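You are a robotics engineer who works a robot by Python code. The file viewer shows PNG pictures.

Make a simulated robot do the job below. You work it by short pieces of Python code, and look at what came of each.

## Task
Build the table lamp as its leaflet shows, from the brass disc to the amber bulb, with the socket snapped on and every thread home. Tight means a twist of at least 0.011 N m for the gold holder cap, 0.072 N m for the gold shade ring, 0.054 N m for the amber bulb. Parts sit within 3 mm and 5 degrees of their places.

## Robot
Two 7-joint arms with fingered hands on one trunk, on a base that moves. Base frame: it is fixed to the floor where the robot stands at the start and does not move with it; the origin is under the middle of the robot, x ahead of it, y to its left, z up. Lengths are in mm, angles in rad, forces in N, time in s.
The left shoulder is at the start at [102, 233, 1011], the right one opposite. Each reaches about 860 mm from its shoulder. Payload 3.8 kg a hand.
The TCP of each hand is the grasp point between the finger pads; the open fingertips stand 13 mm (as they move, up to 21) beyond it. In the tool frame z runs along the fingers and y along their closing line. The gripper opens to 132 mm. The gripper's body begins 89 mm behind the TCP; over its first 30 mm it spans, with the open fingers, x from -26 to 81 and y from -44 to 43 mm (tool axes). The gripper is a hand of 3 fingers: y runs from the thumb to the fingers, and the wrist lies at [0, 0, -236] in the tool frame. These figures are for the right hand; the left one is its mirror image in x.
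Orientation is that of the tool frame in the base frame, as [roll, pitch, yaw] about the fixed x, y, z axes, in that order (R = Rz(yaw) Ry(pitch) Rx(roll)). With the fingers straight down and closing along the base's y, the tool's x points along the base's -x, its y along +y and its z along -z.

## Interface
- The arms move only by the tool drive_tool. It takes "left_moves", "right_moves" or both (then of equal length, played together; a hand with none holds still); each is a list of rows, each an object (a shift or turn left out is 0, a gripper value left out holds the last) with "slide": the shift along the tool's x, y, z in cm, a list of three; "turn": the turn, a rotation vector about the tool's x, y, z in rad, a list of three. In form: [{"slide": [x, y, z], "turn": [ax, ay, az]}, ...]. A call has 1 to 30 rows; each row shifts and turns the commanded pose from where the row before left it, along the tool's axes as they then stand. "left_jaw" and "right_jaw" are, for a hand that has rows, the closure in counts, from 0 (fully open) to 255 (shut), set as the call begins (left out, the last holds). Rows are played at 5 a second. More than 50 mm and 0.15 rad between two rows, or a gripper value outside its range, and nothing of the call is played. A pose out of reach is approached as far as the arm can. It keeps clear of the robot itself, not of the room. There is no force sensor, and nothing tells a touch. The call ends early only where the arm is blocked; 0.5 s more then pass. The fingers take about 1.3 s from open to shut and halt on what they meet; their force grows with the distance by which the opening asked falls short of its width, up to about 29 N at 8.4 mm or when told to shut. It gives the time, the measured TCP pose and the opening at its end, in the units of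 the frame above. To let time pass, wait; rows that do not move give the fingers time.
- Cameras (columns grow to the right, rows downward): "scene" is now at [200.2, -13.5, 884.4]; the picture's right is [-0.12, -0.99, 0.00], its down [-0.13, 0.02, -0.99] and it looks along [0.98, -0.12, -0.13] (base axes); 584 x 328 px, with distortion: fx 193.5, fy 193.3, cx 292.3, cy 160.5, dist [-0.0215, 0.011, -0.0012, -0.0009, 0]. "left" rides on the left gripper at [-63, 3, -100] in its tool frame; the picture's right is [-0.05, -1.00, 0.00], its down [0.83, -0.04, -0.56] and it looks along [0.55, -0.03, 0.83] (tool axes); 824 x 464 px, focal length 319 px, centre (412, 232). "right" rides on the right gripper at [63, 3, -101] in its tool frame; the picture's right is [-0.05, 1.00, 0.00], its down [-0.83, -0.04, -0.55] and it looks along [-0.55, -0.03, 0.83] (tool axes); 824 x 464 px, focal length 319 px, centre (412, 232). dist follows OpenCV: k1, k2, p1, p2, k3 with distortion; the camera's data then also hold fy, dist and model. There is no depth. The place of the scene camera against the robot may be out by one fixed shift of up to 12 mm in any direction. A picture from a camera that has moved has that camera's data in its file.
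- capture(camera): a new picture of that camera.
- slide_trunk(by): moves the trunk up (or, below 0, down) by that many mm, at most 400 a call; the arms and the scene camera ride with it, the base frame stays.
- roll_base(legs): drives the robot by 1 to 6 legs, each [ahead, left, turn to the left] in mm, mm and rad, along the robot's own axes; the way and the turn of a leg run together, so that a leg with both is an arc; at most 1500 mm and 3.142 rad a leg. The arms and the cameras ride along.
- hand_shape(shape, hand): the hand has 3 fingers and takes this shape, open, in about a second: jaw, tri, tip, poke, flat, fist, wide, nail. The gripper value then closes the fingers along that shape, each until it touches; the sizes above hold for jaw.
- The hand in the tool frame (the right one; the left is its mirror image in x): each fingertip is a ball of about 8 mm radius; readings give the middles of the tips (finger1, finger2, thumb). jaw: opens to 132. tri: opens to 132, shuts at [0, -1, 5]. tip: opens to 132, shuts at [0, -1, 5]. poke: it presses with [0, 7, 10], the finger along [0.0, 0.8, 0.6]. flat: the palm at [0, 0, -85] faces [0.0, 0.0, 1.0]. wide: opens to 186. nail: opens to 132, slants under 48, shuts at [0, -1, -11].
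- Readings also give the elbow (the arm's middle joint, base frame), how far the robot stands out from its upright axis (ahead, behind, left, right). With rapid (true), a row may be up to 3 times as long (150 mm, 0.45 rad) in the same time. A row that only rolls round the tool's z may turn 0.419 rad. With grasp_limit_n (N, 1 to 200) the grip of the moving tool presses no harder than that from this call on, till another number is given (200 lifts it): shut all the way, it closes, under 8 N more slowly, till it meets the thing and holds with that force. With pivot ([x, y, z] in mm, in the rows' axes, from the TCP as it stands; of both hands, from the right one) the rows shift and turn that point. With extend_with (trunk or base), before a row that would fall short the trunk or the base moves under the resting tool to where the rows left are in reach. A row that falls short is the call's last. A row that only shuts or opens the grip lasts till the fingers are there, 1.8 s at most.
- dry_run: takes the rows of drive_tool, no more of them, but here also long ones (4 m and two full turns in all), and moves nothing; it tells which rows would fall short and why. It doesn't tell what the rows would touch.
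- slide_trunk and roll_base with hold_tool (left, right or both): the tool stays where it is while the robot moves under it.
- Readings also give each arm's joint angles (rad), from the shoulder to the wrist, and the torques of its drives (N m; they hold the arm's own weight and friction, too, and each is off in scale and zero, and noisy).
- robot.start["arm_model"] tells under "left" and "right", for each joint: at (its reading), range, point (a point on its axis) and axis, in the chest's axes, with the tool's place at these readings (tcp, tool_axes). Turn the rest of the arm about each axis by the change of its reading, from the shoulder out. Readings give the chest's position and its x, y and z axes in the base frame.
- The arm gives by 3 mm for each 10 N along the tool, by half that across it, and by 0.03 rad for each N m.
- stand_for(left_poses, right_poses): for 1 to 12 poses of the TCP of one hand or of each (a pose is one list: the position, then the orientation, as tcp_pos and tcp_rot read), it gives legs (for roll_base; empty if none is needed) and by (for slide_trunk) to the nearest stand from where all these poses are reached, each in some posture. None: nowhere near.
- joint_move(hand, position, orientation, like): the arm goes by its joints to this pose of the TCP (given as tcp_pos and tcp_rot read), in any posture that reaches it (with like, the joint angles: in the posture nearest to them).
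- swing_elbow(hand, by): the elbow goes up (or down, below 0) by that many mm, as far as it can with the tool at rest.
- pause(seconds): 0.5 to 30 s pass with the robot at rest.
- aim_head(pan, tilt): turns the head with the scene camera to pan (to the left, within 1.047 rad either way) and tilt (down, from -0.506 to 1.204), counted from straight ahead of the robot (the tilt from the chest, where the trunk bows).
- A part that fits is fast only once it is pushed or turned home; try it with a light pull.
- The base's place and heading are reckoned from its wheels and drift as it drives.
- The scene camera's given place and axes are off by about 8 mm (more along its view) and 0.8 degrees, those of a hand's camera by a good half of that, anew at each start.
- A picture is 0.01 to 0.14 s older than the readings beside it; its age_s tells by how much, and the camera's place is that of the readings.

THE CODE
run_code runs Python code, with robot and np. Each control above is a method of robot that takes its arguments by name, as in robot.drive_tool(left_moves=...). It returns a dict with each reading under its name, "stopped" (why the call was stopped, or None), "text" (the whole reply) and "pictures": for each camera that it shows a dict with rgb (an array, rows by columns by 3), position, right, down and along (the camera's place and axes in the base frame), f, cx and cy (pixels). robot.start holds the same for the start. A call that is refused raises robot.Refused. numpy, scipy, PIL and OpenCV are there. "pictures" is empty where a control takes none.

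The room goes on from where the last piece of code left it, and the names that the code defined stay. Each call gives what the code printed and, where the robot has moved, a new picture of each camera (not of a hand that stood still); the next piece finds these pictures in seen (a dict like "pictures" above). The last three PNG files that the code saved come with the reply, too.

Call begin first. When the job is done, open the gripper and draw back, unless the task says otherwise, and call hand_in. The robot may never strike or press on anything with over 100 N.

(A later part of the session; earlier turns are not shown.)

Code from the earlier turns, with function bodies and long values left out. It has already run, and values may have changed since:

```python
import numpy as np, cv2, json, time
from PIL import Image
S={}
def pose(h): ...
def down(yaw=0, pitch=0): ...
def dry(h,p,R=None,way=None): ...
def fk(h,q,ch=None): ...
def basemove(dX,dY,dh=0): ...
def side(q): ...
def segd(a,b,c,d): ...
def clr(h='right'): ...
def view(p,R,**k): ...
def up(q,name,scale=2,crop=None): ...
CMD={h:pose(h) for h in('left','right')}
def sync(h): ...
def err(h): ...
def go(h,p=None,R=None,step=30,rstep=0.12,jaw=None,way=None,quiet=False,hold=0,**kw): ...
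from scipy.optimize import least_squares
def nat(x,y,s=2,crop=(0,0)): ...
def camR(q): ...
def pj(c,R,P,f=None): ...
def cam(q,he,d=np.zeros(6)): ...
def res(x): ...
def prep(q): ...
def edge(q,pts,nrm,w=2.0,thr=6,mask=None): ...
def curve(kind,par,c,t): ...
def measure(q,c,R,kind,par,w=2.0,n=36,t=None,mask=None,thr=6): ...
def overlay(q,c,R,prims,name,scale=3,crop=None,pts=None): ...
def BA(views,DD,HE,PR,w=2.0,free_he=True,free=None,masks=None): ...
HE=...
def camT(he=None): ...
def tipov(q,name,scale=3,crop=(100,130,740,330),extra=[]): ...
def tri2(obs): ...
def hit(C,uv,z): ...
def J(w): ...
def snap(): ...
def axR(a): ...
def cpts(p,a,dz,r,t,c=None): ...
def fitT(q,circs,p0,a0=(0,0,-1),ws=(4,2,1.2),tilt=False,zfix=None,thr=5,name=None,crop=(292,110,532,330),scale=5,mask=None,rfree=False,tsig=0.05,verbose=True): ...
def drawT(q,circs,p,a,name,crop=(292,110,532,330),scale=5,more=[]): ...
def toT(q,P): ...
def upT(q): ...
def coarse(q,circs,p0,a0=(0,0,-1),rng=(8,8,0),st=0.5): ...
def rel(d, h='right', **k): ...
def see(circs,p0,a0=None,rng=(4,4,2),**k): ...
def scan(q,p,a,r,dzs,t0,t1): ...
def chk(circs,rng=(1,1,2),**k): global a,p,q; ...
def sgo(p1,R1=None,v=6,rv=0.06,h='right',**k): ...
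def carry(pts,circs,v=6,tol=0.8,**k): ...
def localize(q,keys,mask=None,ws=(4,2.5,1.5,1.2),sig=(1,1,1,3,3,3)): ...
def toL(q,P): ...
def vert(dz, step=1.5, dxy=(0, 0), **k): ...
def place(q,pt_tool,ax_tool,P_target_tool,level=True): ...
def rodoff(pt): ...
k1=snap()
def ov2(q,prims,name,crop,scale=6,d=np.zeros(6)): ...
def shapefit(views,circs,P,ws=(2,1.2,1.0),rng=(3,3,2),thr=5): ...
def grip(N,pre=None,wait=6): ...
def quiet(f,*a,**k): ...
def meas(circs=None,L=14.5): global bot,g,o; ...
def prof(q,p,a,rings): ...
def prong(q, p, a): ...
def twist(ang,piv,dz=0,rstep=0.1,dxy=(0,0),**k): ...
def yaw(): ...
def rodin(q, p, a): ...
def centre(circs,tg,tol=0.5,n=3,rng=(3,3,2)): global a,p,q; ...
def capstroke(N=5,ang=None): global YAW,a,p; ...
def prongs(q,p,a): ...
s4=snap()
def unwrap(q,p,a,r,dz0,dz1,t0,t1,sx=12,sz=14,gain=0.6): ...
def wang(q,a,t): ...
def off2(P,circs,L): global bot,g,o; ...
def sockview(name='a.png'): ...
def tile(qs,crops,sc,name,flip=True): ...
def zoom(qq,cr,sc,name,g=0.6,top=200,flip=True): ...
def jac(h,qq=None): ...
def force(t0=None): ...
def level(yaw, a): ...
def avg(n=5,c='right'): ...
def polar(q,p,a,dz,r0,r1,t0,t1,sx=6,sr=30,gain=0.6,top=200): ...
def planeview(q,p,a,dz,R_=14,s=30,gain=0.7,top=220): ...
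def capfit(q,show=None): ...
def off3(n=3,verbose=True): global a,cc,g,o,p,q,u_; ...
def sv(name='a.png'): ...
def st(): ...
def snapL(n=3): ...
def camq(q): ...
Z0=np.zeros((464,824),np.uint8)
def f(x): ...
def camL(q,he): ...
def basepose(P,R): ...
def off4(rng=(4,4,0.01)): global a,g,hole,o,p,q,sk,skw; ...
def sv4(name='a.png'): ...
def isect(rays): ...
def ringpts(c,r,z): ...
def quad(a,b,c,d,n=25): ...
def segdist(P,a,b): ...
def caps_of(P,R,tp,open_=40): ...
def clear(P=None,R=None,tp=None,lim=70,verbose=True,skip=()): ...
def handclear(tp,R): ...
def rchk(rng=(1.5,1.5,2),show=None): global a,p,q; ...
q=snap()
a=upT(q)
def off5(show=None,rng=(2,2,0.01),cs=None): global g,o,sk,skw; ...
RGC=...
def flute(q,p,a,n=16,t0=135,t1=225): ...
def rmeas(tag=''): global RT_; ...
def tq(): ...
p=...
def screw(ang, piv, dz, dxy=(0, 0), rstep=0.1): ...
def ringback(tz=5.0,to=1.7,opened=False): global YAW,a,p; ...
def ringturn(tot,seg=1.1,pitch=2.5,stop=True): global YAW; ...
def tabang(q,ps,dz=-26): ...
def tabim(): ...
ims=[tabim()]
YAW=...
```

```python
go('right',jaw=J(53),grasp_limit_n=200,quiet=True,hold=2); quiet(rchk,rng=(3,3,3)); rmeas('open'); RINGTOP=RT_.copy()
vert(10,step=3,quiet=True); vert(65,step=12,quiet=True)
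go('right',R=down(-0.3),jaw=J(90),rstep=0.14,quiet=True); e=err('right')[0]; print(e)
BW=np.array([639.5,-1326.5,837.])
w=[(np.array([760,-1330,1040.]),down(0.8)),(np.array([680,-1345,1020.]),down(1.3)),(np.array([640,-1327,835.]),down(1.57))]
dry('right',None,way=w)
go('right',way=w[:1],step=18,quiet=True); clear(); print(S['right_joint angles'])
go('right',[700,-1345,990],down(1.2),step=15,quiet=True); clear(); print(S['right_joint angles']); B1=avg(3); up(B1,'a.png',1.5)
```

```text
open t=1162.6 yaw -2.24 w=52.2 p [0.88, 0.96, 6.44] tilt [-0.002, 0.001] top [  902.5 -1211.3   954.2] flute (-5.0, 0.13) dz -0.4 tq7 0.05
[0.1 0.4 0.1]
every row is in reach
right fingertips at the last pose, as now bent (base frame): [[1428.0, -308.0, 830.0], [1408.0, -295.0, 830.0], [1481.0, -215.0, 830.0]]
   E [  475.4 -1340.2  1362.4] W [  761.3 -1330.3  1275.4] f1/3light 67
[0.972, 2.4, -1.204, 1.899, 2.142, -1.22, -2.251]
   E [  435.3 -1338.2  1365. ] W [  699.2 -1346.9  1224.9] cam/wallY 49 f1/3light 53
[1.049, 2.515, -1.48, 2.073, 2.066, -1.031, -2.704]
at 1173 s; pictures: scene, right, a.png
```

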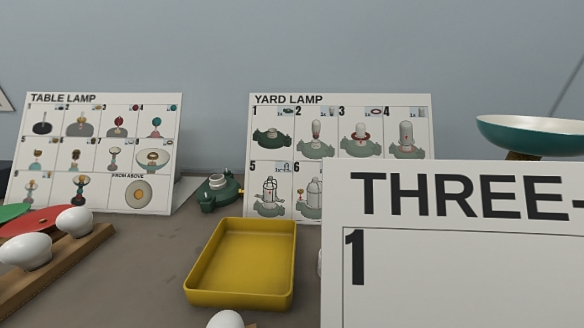

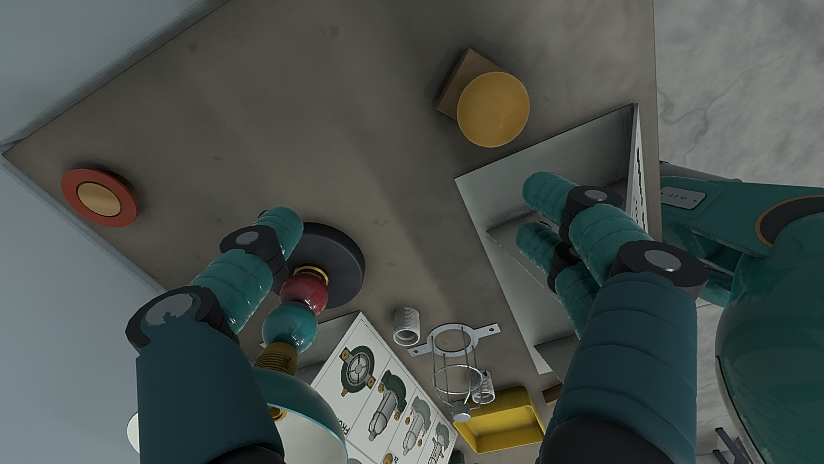

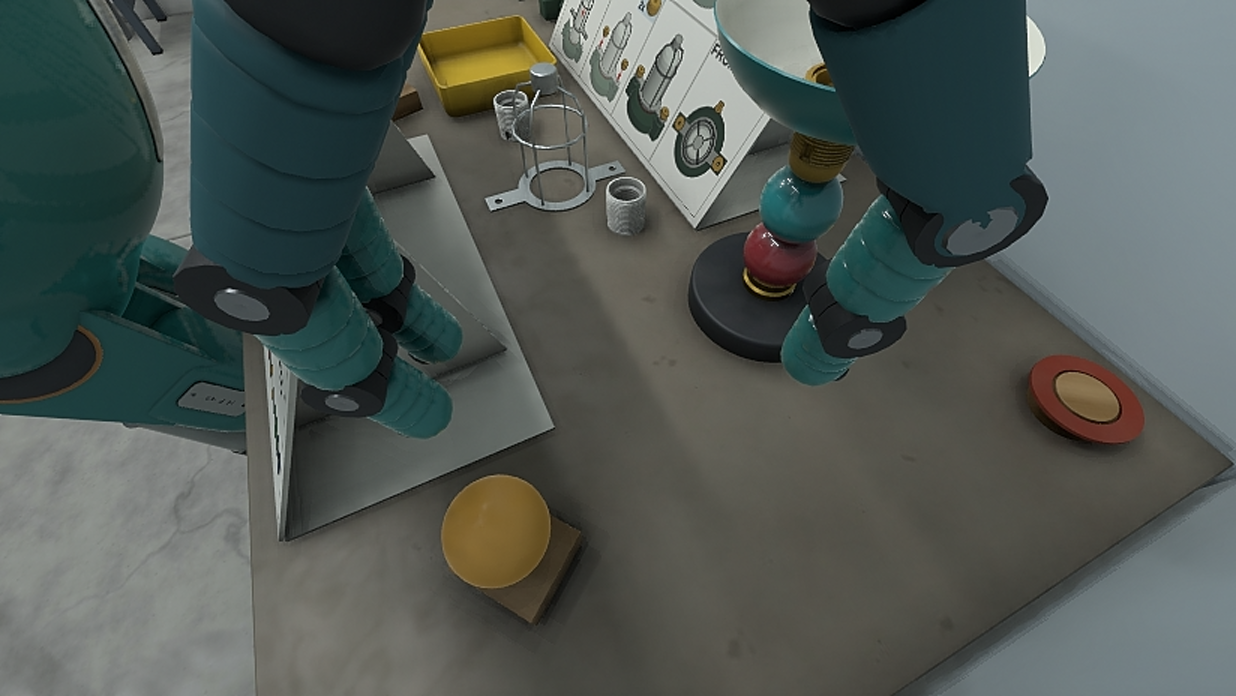

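```python
def drawW(v,circs,P,ax,name,crop,sc):
    return drawT(v,circs,toT(v,np.array(P,float)),v['tR'].T@np.array(ax,float),name,crop,sc)
BCc=[(0,-30.0)]
for v,nm,cr in [(k1,'a.png',(340,40,470,210)),(s4,'b.png',(0,60,190,250))]:
    pp=coarse(v,[(0,-30.0)],toT(v,BW),upT(v),(4,4,4)); pp,_=fitT(v,[(0,-30.0)],pp,upT(v),ws=(2,1.2)); print(v['tp']+v['tR']@pp)
    drawW(v,[(0,-30.0),(-50,15),(-58,14)],BW,[0,0,1],nm,cr,6)
q,p,a=see([(0,-30.0)],toT(B1,BW),rng=(6,6,6)); drawT(q,[(0,-30.0)],p,a,'c.png',(270,290,400,430),6);
```

```text
fit p [-142.63, 6.03, 36.17] axis [-0.001, -0.004, -1.0] r  [(0, 21, 0.48)]
[  643.4 -1328.1   835.4]
  fit p [-113.4, 210.86, 31.14] axis [-0.006, -0.005, -1.0] r  [(0, 16, 0.63)]
[  639.1 -1328.2   832.4]
  fit p [7.28, 65.93, 162.43] axis [-0.001, -0.001, -1.0] r  [(0, 21, 0.36)]
  world [  635.5 -1328.    826.3]
at 1173 s; pictures: a.png, b.png, c.png
```

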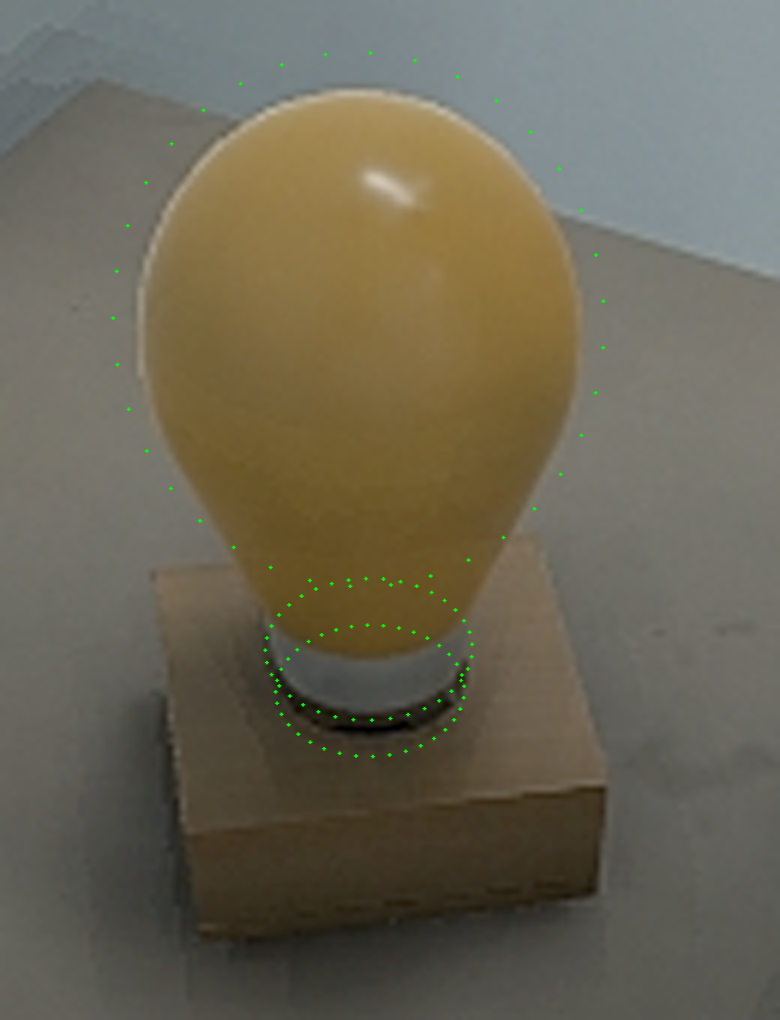

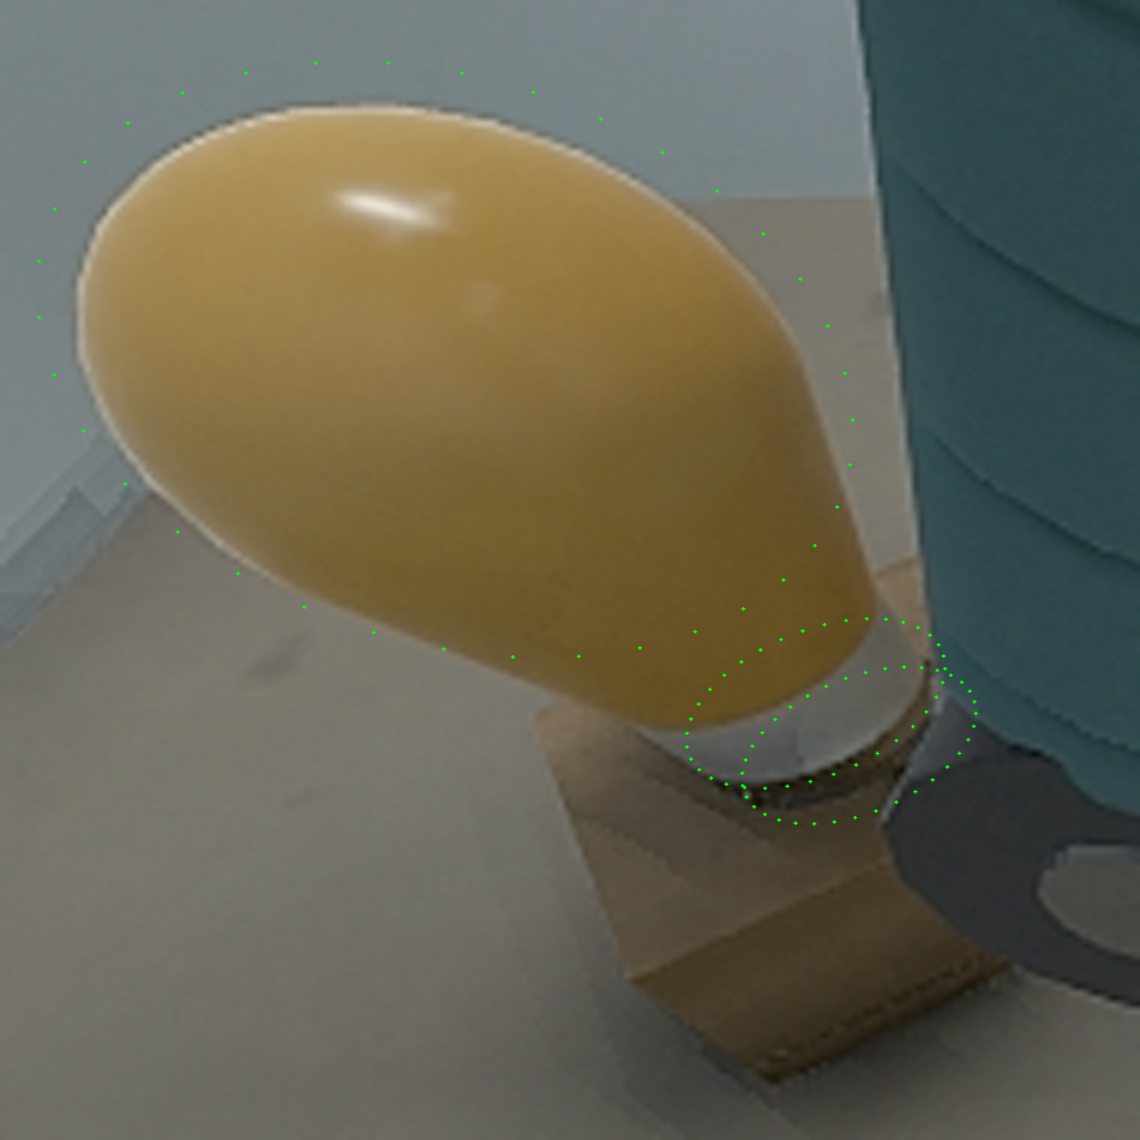

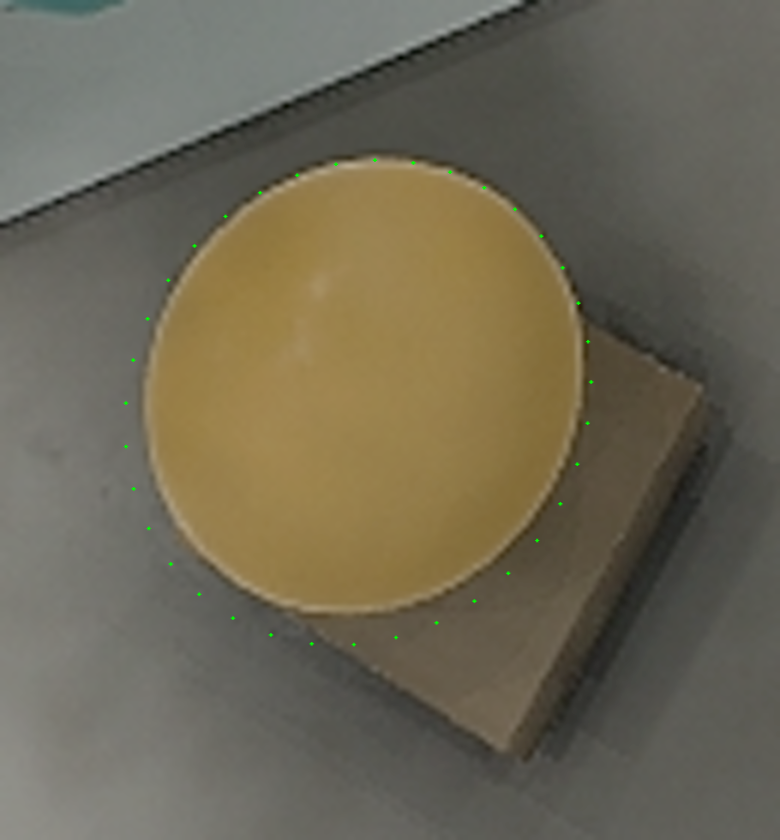

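```python
def sphfit(views,x0,ws=(6,3,1.5),rfix=None):
    x=np.array(x0,float)
    for w in ws:
        ms=[]
        for v in views:
            c,R=cam(v,HE); t=np.linspace(0,2*np.pi,72,endpoint=False); P=curve('s',x,c,t); t=t[P[:,2]>x[2]-8]
            m=measure(v,c,R,'s',x,w=w,t=t,mask=Z0,thr=5)
            if m is not None: ms.append((c,R,*m))
        def f(x): return np.concatenate([np.sum((pj(c,R,curve('s',x,c,t))-e)*nr,1)/0.5 for c,R,t,e,nr in ms]+[[0 if rfix is None else (x[3]-rfix)*100]])
        s=least_squares(f,x,loss='soft_l1'); x=s.x
    print('  sphere',np.round(x,2).tolist(),'rms %.2f'%(np.sqrt(np.mean(s.fun**2))*.5),[len(m[2]) for m in ms]); return x
xs=sphfit([k1,s4],[639.5,-1326.5,836,27]); xs2=sphfit([B1],[638,-1329,836,xs[3]],rfix=xs[3])
for v,nm,cr in [(k1,'a.png',(340,40,470,210)),(s4,'b.png',(0,60,190,250))]:
    drawW(v,[(0,-xs[3]),(-39,14.8),(-48,14.2)],xs[:3],[0,0,1],nm,cr,6)
```

```text
sphere [642.81, -1324.56, 838.3, 26.71] rms 0.53 [44, 45]
  sphere [638.66, -1331.38, 842.46, 26.71] rms 0.17 [72]
at 1173 s; pictures: a.png, b.png
```

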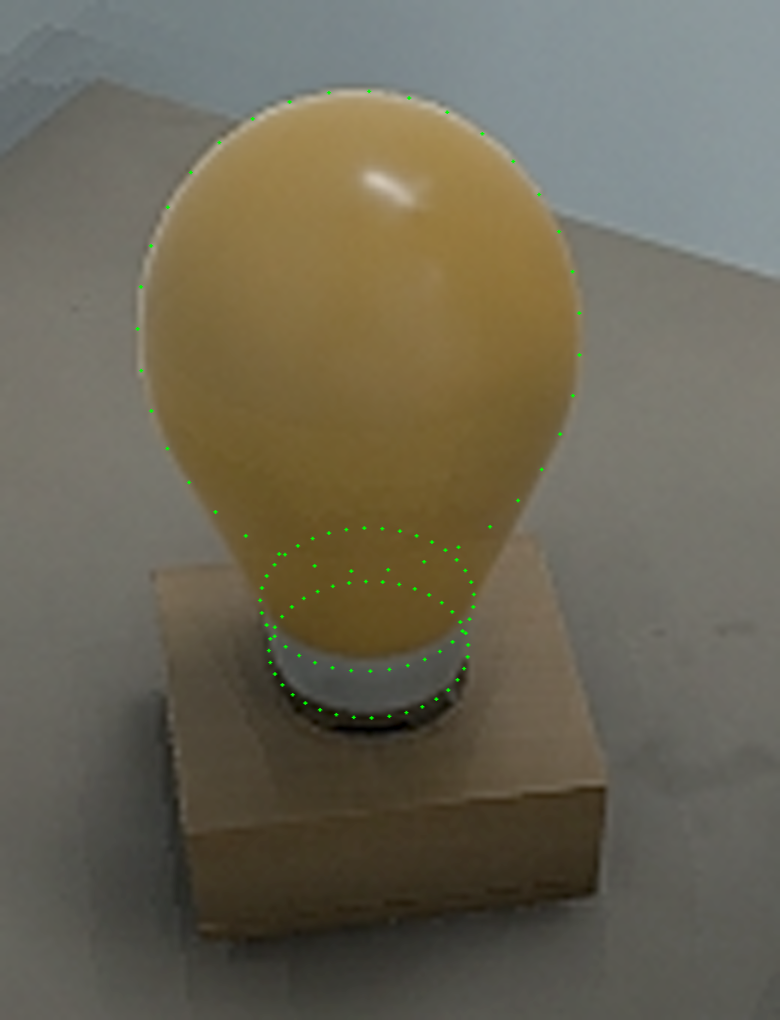

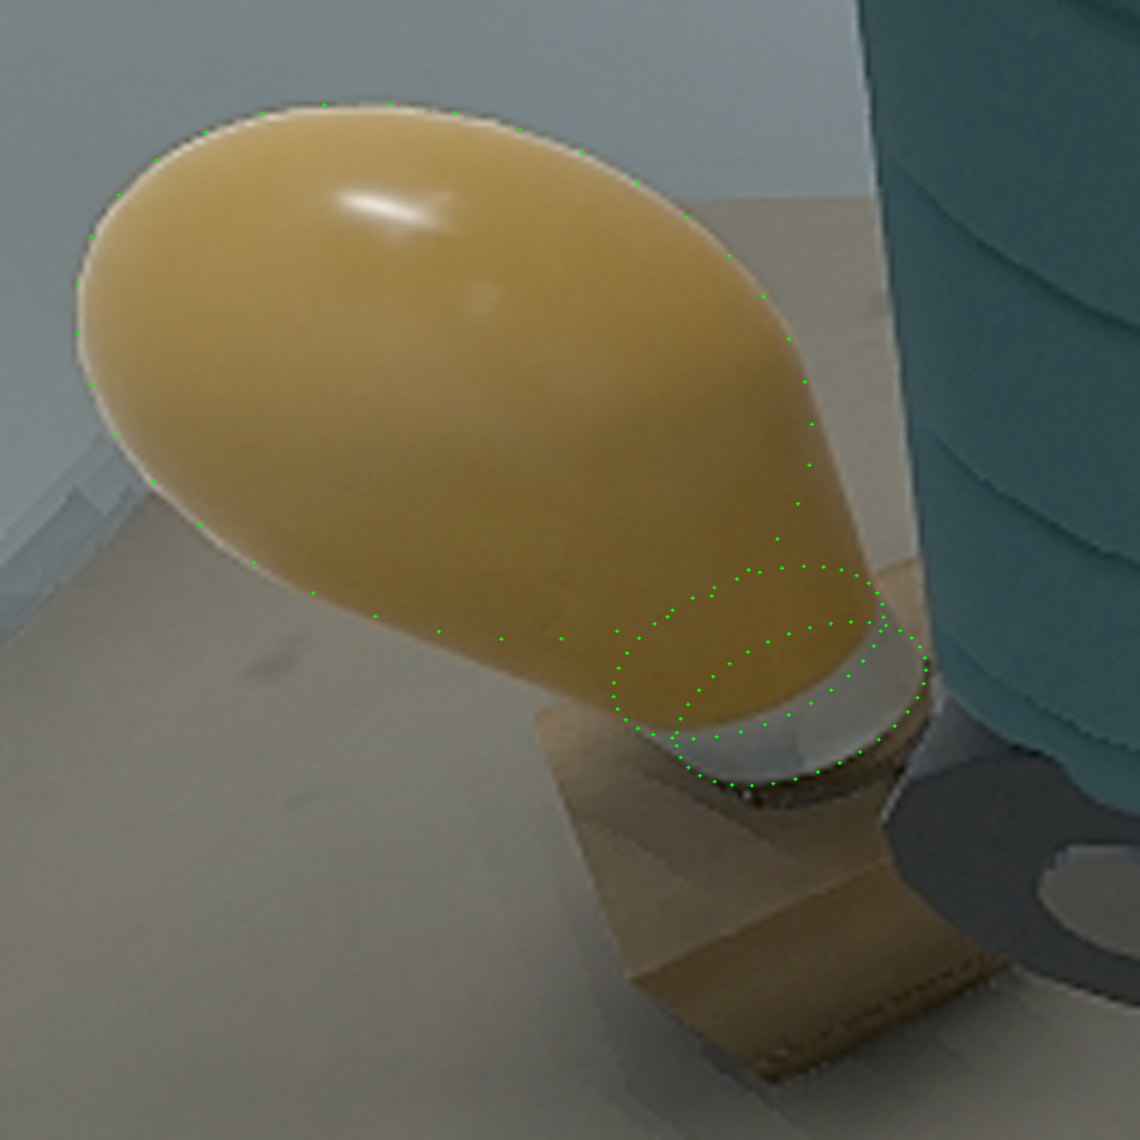

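```python
BW=np.array([639,-1330.5,839.]); BV=[B1]
for P_ in ([660,-1338,940],[641,-1332,900],[640,-1331,868]):
    sgo(P_,down(1.2),v=9,quiet=True); m=clear(skip=('bulb',)); print(S['right_joint angles']); BV.append(avg(3))
    if m<20: raise Exception('tight')
xs3=sphfit(BV,[*BW,27]); q=BV[-1]; p=toT(q,xs3[:3]); a=upT(q)
drawT(q,[(0,-xs3[3]),(-37,14.8,-90,90),(-47.5,14.2,-90,90)],p,a,'a.png',(292,160,532,380),4.5);
```

```text
E [  430.6 -1335.8  1367.8] W [  659.9 -1339.9  1176. ] f1/3light 48 hand/3light 51 handY/3light 53 cam/wallY 55
[1.014, 2.534, -1.639, 2.204, 1.962, -0.833, -2.667]
   E [  443.7 -1339.6  1360.7] W [  640.4 -1332.1  1135.8] f1/3light 41 hand/3light 42 handY/3light 45 cam/wallY 62
[0.998, 2.487, -1.756, 2.258, 1.836, -0.686, -2.585]
   E [  469.4 -1347.3  1349.3] W [  639.4 -1331.3  1103.9] f1/3light 38 handY/3light 41 hand/3light 41 cam/wallY 63 wrist/3light 69
[0.963, 2.396, -1.813, 2.243, 1.747, -0.583, -2.505]
  sphere [638.17, -1329.87, 837.89, 27.09] rms 0.55 [72, 72, 61, 67]
at 1180 s; pictures: scene, right, a.png
```

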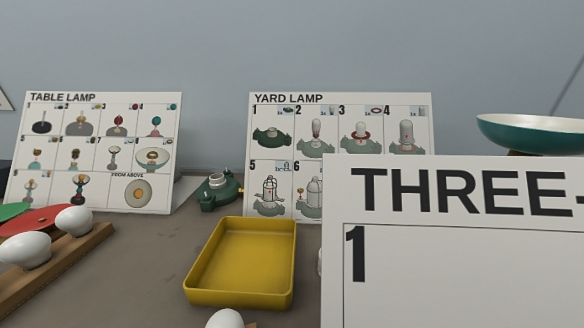

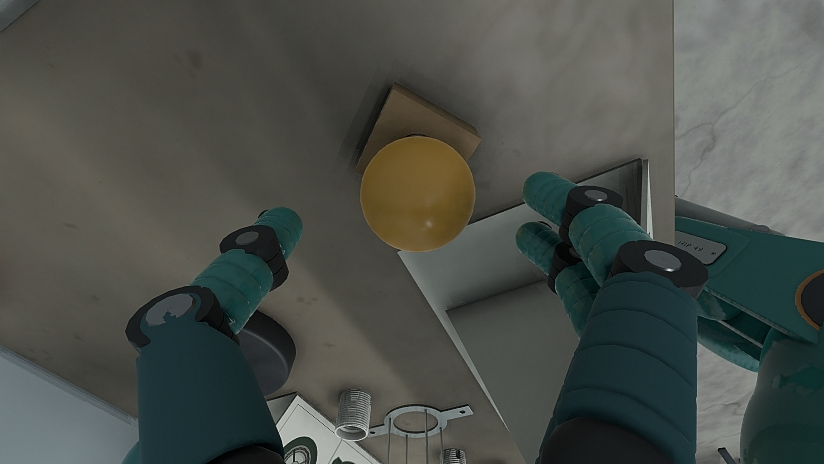

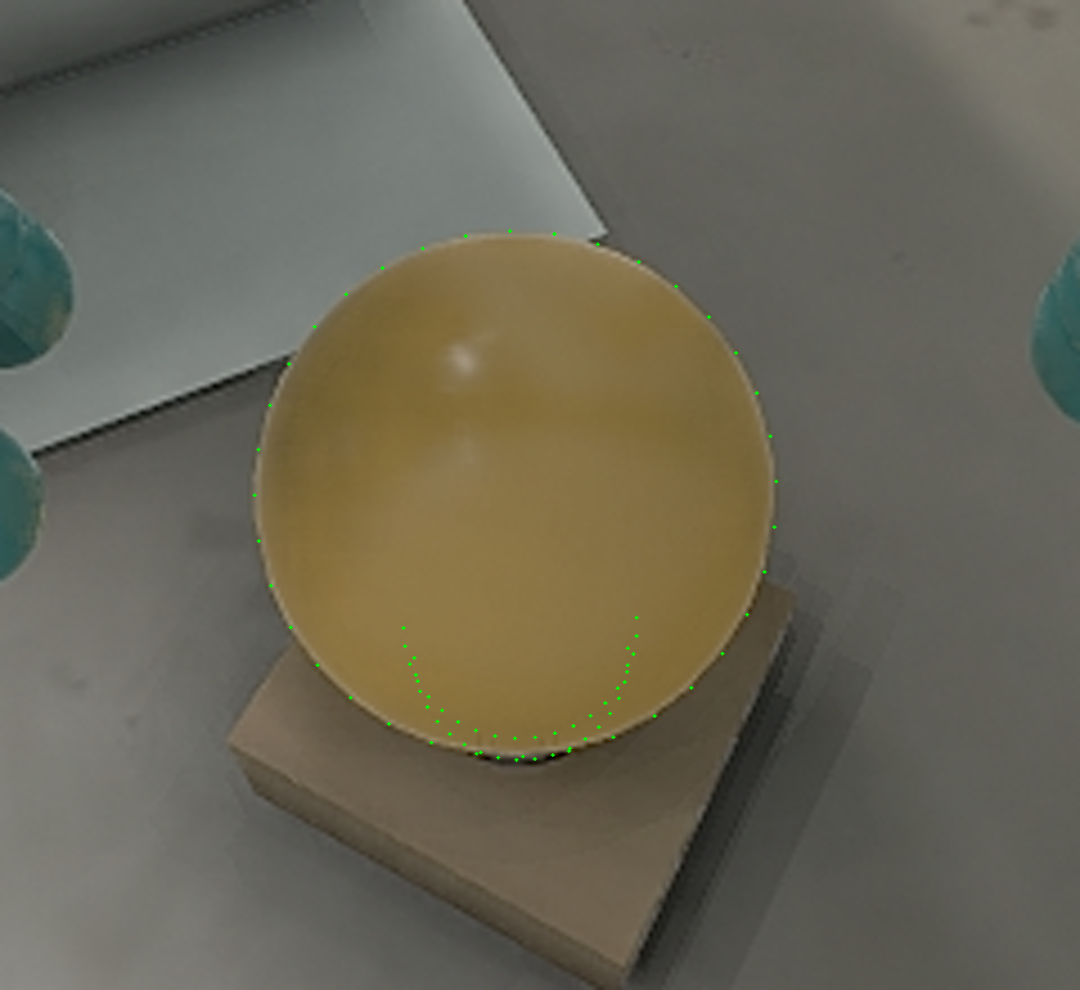

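```python
BB=[(0,-27.0)]
def bfit(rng=(2,2,2),n=3):
    global q,p
    q=avg(n); a=upT(q); p=coarse(q,BB,p,a,rng)
    c,R=camT(); x=np.r_[p,27.0]
    for w in (2,1.2):
        t=np.linspace(0,2*np.pi,90,endpoint=False); P=curve('s',x,c,t); keep=np.ones(len(t),bool)
        if S['right_grip_width']<62:
            for tip in S['right_fingertips']: keep&=np.linalg.norm(P-np.array(tip),axis=1)>15
        m=measure(q,c,R,'s',x,w=w,t=t[keep],mask=Z0,thr=5); tt,e,nr=m
        s=least_squares(lambda y: np.sum((pj(c,R,curve('s',np.r_[y,27.0],c,tt))-e)*nr,1)/0.3,x[:3],loss='soft_l1'); x[:3]=s.x
    p=x[:3].copy(); return np.sqrt(np.mean(s.fun**2))*.3
def bchk(tag='',rng=(2,2,2)):
    r=bfit(rng); print('  %s t=%.1f w=%.1f p'%(tag,S['time_s'],S['right_grip_width']),np.round(p,2).tolist(),'world',q['tp']+q['tR']@p,'rms %.2f'%r,'dz %.1f'%(pose('right')[0][2]-CMD['right'][0][2]),'tq7',S['right_joint torques'][6])
def bcentre(tg,tol=0.5,n=3):
    global p
    for i in range(n+1):
        bfit((3,3,3)); d=p-tg
        if np.linalg.norm(d[:2])<tol and abs(d[2])<0.9 or i==n: break
        rel(d*0.8,step=3,quiet=True,hold=1); p=p-d*0.8
    print('  centred',np.round(p,2).tolist())
bchk(); go('right',jaw=J(76),quiet=True); tg=np.array([-0.2,1.0,3.0])
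sgo(CMD['right'][0]+q['tR']@(p-tg),v=4,quiet=True); p=tg.copy(); bcentre(tg); clear(skip=('bulb',)); PRE=avg(6); PRE['fit']=(p.copy(),upT(PRE))
grip(5,pre=62); bchk('gripped'); drawT(q,BB+[(-47.5,14.2,-90,90)],p,upT(q),'a.png',(292,140,532,360),4.5);
```

```text
t=1179.5 w=88.8 p [0.14, 3.16, 30.46] world [  638.1 -1329.8   837.5] rms 0.36 dz 0.0 tq7 0.09
  centred [-0.14, 1.04, 3.19]
   E [  492.  -1352.7  1337. ] W [  637.5 -1330.7  1076.8] hand/3light 41 handY/3light 42 f1/3light 44 wrist/3light 53 fore/3light 56 cam/wallY 62
  grip 47.0 [[12.2, 31.6, 5.0], [-11.8, 32.3, 5.2], [0.2, -32.8, 4.6]]
  gripped t=1186.9 w=47.0 p [-0.3, 1.27, 3.36] world [  638.5 -1330.9   836.6] rms 0.41 dz -0.8 tq7 0.08
at 1187 s; pictures: scene, right, a.png
```

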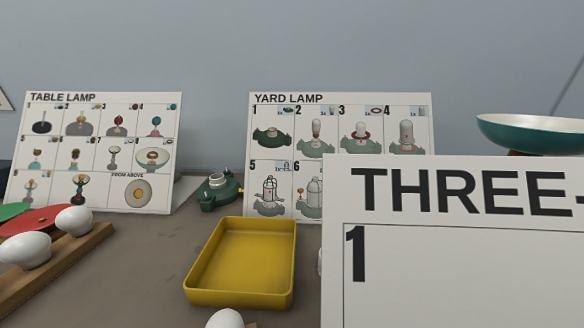

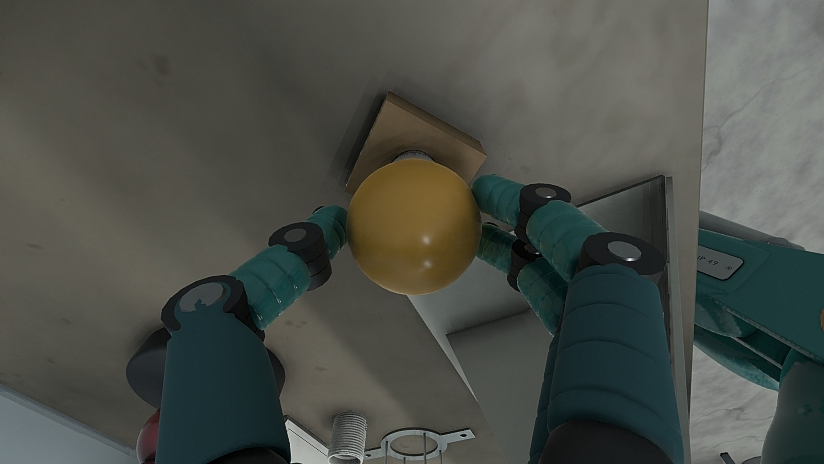

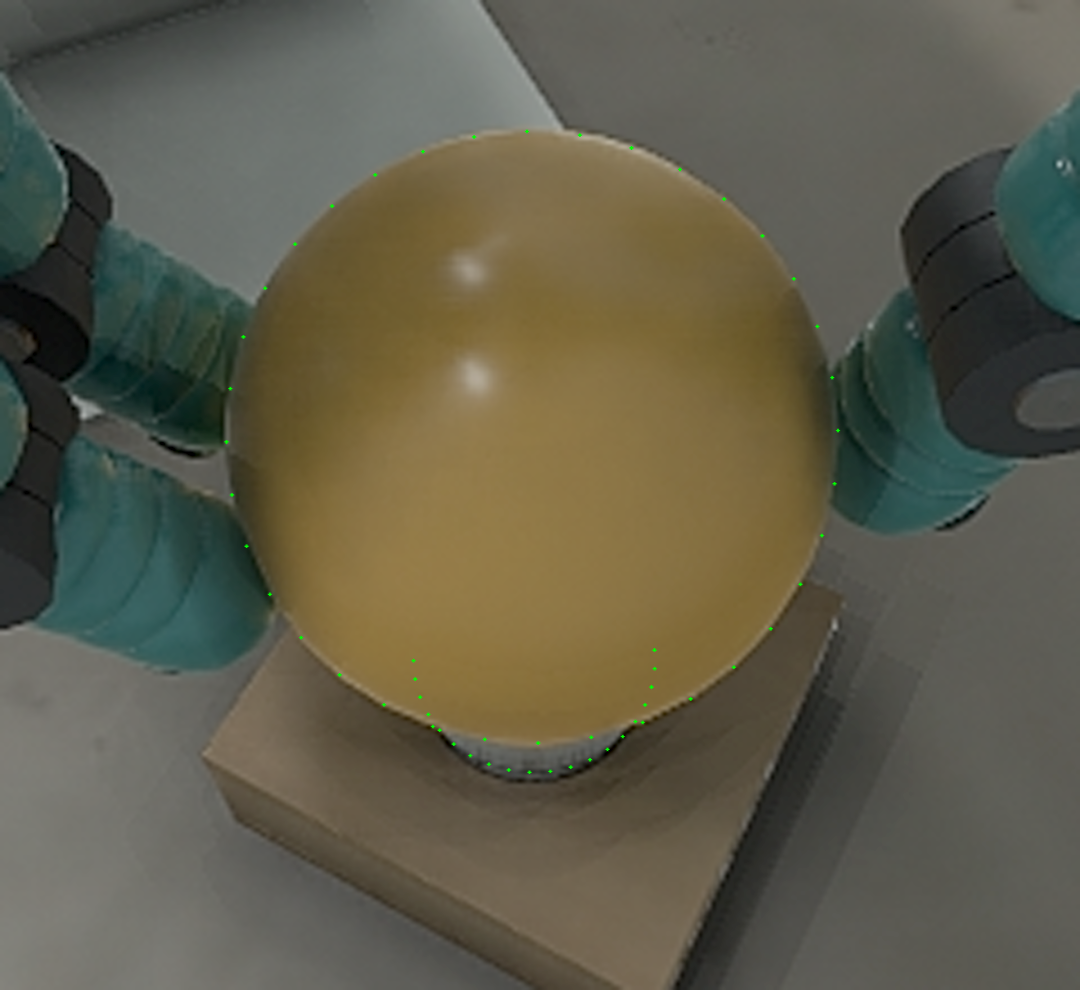

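```python
ims=[]
for dz in (4,8,10,14):
    vert(dz,step=2,quiet=True,hold=1); bchk(); ims.append(cv2.resize(np.ascontiguousarray(q['rgb'][::-1,::-1][260:400,330:490]),None,fx=2.5,fy=2.5,interpolation=cv2.INTER_CUBIC))
Image.fromarray(np.hstack(ims)).save('a.png'); q=avg(6); zoom(q,(375,285,445,335),14,'b.png',0.7,200)
```

```text
t=1187.6 w=47.0 p [-0.43, 1.21, 3.48] world [  637.9 -1331.2   840.4] rms 0.38 dz -0.9 tq7 0.07
   t=1188.9 w=47.0 p [-0.48, 1.19, 3.52] world [  635.4 -1331.4   849.3] rms 0.37 dz -0.0 tq7 0.11
   t=1190.3 w=47.0 p [-0.52, 1.14, 3.58] world [  636.7 -1329.8   859. ] rms 0.40 dz -0.2 tq7 0.03
   t=1192.0 w=47.0 p [-0.42, 1.22, 3.35] world [  636.8 -1330.    873.2] rms 0.42 dz -0.3 tq7 0.02
at 1192 s; pictures: scene, right, a.png, b.png
```

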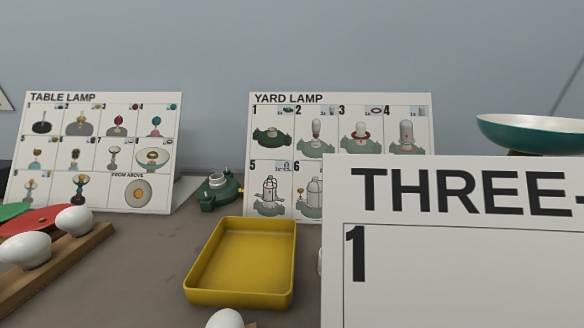

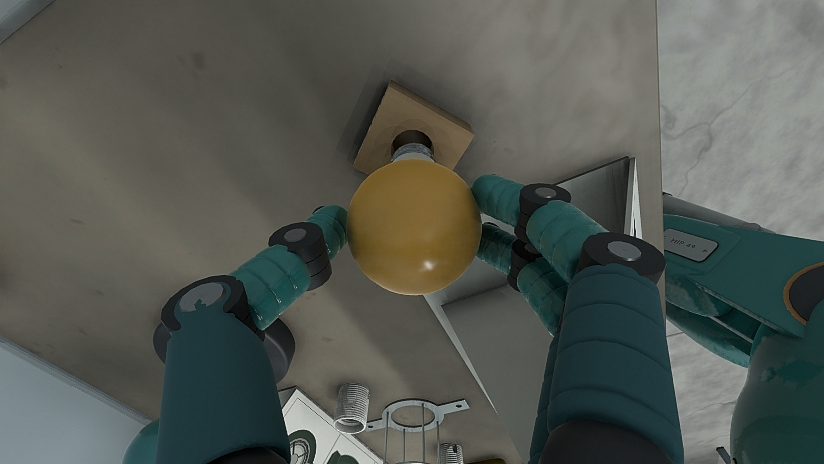

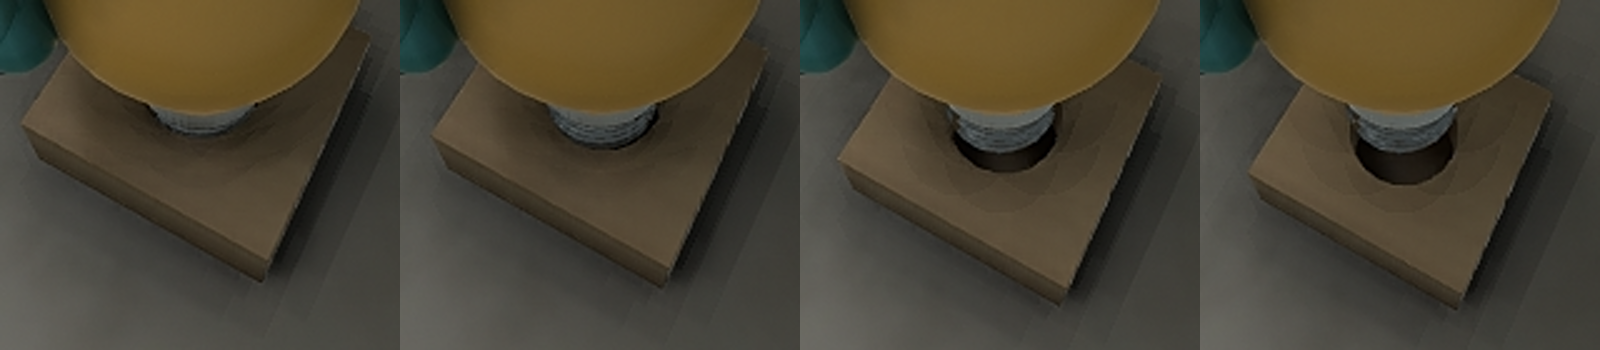

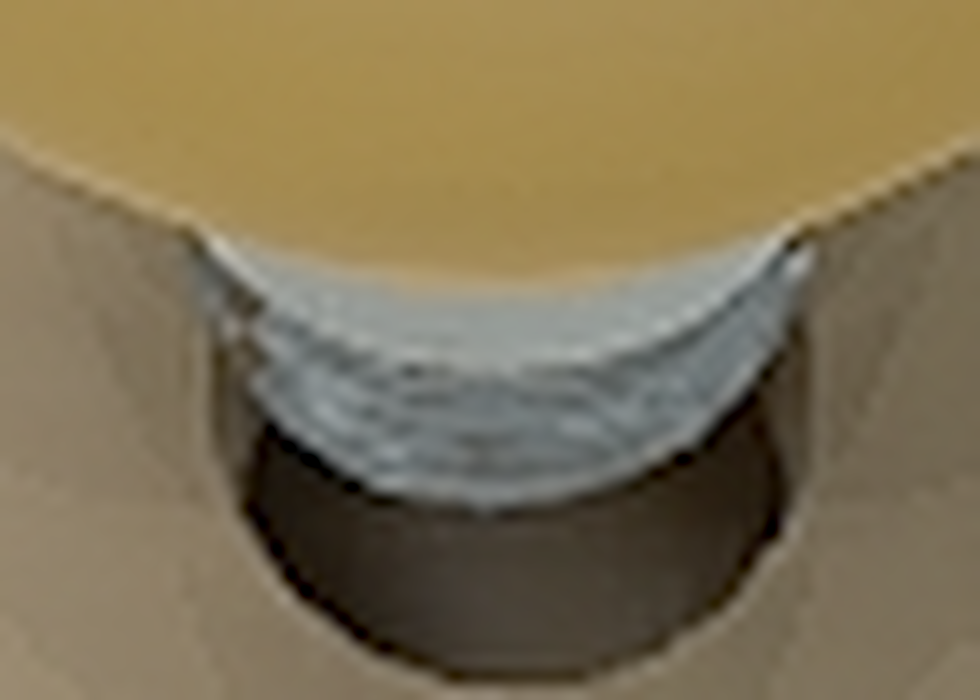

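```python
u=upT(q); Image.fromarray(np.vstack([polar(q,p,u,-47.5,11,17,-90,90,sx=7,sr=36),polar(q,p,u,-64,9,16,-90,90,sx=7,sr=36),polar(q,p,u,-69,9,16,-90,90,sx=7,sr=36)])).save('a.png'); BQ0=q; BQ0['fit']=(p.copy(),u); print(u.round(4).tolist())
```

```text
[-0.002, 0.0016, -1.0]
at 1192 s; pictures: a.png
```

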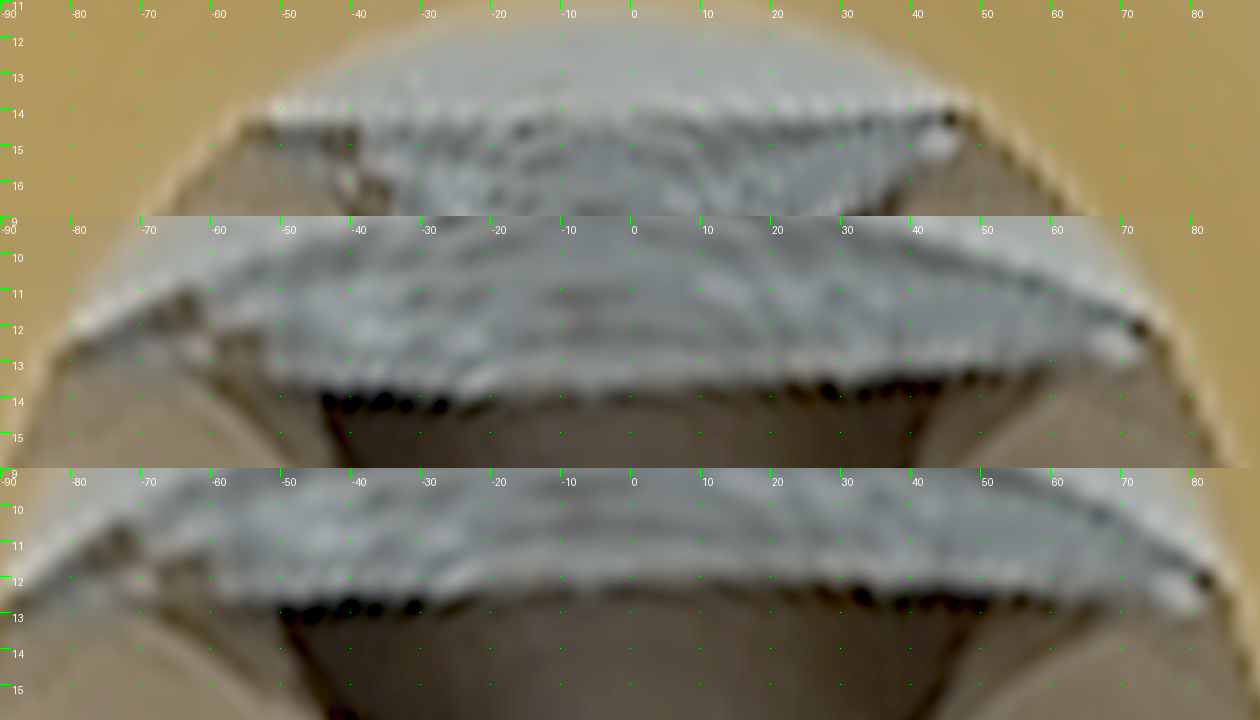

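```python
BT=[(-47.5,14.3,-42,40),(-68,12.7,-45,55)]
def btilt(q,p,a0):
    c,R=camT(); a=a0.copy()
    for w in (2,1.2):
        ms=[]
        for cc in BT:
            t=np.radians(np.linspace(cc[2],cc[3],25)); u=pj(c,R,cpts(p,a,cc[0],cc[1],t,c)); d=pj(c,R,cpts(p,a,cc[0],cc[1],t+1e-3,c))-u; d/=np.linalg.norm(d,axis=1)[:,None]
            nr=np.stack([d[:,1],-d[:,0]],1); e,ok=edge(q,u,nr,w,4,Z0); ms.append((cc,t[ok],e[ok],nr[ok]))
        un=lambda x: np.r_[x,-np.sqrt(1-x@x)]
        s=least_squares(lambda x: np.concatenate([np.sum((pj(c,R,cpts(p,un(x),cc[0],cc[1],t,c))-e)*nr,1)/0.3 for cc,t,e,nr in ms]+[(x-a0[:2])/0.05]),a[:2],loss='soft_l1'); a=un(s.x)
    return a
a=btilt(q,p,upT(q)); print(np.round(a,3).tolist()); z0=p[2]
for P_,yw in [([665,-1338,920],1.2),([740,-1335,1000],1.2),([770,-1325,1090],1.2),([903,-1211,1092],1.6),([903,-1211,1046],1.6)]:
    if S['right_grip_width']<44 or abs(p[2]-z0)>1: raise Exception('lost or creeping')
    sgo(P_,down(yw),v=10,rv=0.08,quiet=True); bchk(); a=btilt(q,p,a); print('      lean',np.round(a,3).tolist()); m=clear(skip=('bulb','shade'),lim=45)
YAW=1.6; print(S['right_joint angles']); SK=np.array([902.6,-1211.4,953.4]); RTOP=np.array([902.6,-1211.4,954.4])
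drawT(q,BB+BT,p,a,'a.png',(332,240,492,380),7,more=[([(0,16.7,-120,120),(1,19.6,-120,120),(-8,27.2,-120,120)],toT(q,SK),upT(q))]);
```

```text
[0.001, -0.003, -1.0]
   t=1194.3 w=47.0 p [-0.3, 1.35, 3.15] world [  665.8 -1335.7   917. ] rms 0.32 dz 0.1 tq7 0.05
      lean [0.002, -0.001, -1.0]
   E [  446.5 -1340.   1360.3] W [  665.1 -1337.1  1156.4] 
   t=1198.3 w=47.0 p [-0.47, 1.38, 3.24] world [  739.4 -1332.2   997.1] rms 0.35 dz 0.3 tq7 0.03
      lean [-0.002, 0.001, -1.0]
   E [  464.1 -1345.3  1352.7] W [  738.9 -1333.4  1235.6] 
   t=1201.7 w=47.0 p [-0.34, 1.3, 3.28] world [  769.6 -1325.   1087.6] rms 0.38 dz 0.9 tq7 0.07
      lean [0.001, -0.001, -1.0]
   E [  471.5 -1344.4  1353.6] W [  768.6 -1326.1  1325.9] 
   t=1207.8 w=47.0 p [-0.61, 1.33, 3.42] world [  900.1 -1210.9  1087.5] rms 0.37 dz -1.1 tq7 0.05
      lean [-0.006, -0.001, -1.0]
   E [  636.9 -1329.9  1259.9] W [  903.  -1211.7  1327.9] 
   t=1209.9 w=47.0 p [-0.6, 1.42, 3.48] world [  901.7 -1210.2  1044.5] rms 0.40 dz 2.0 tq7 0.08
      lean [-0.004, 0.002, -1.0]
   E [  631.7 -1334.6  1255.7] W [  902.3 -1210.6  1283.3] 
[1.072, 1.785, -0.791, 1.585, 1.817, -1.642, -2.644]
at 1210 s; pictures: scene, right, a.png
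```

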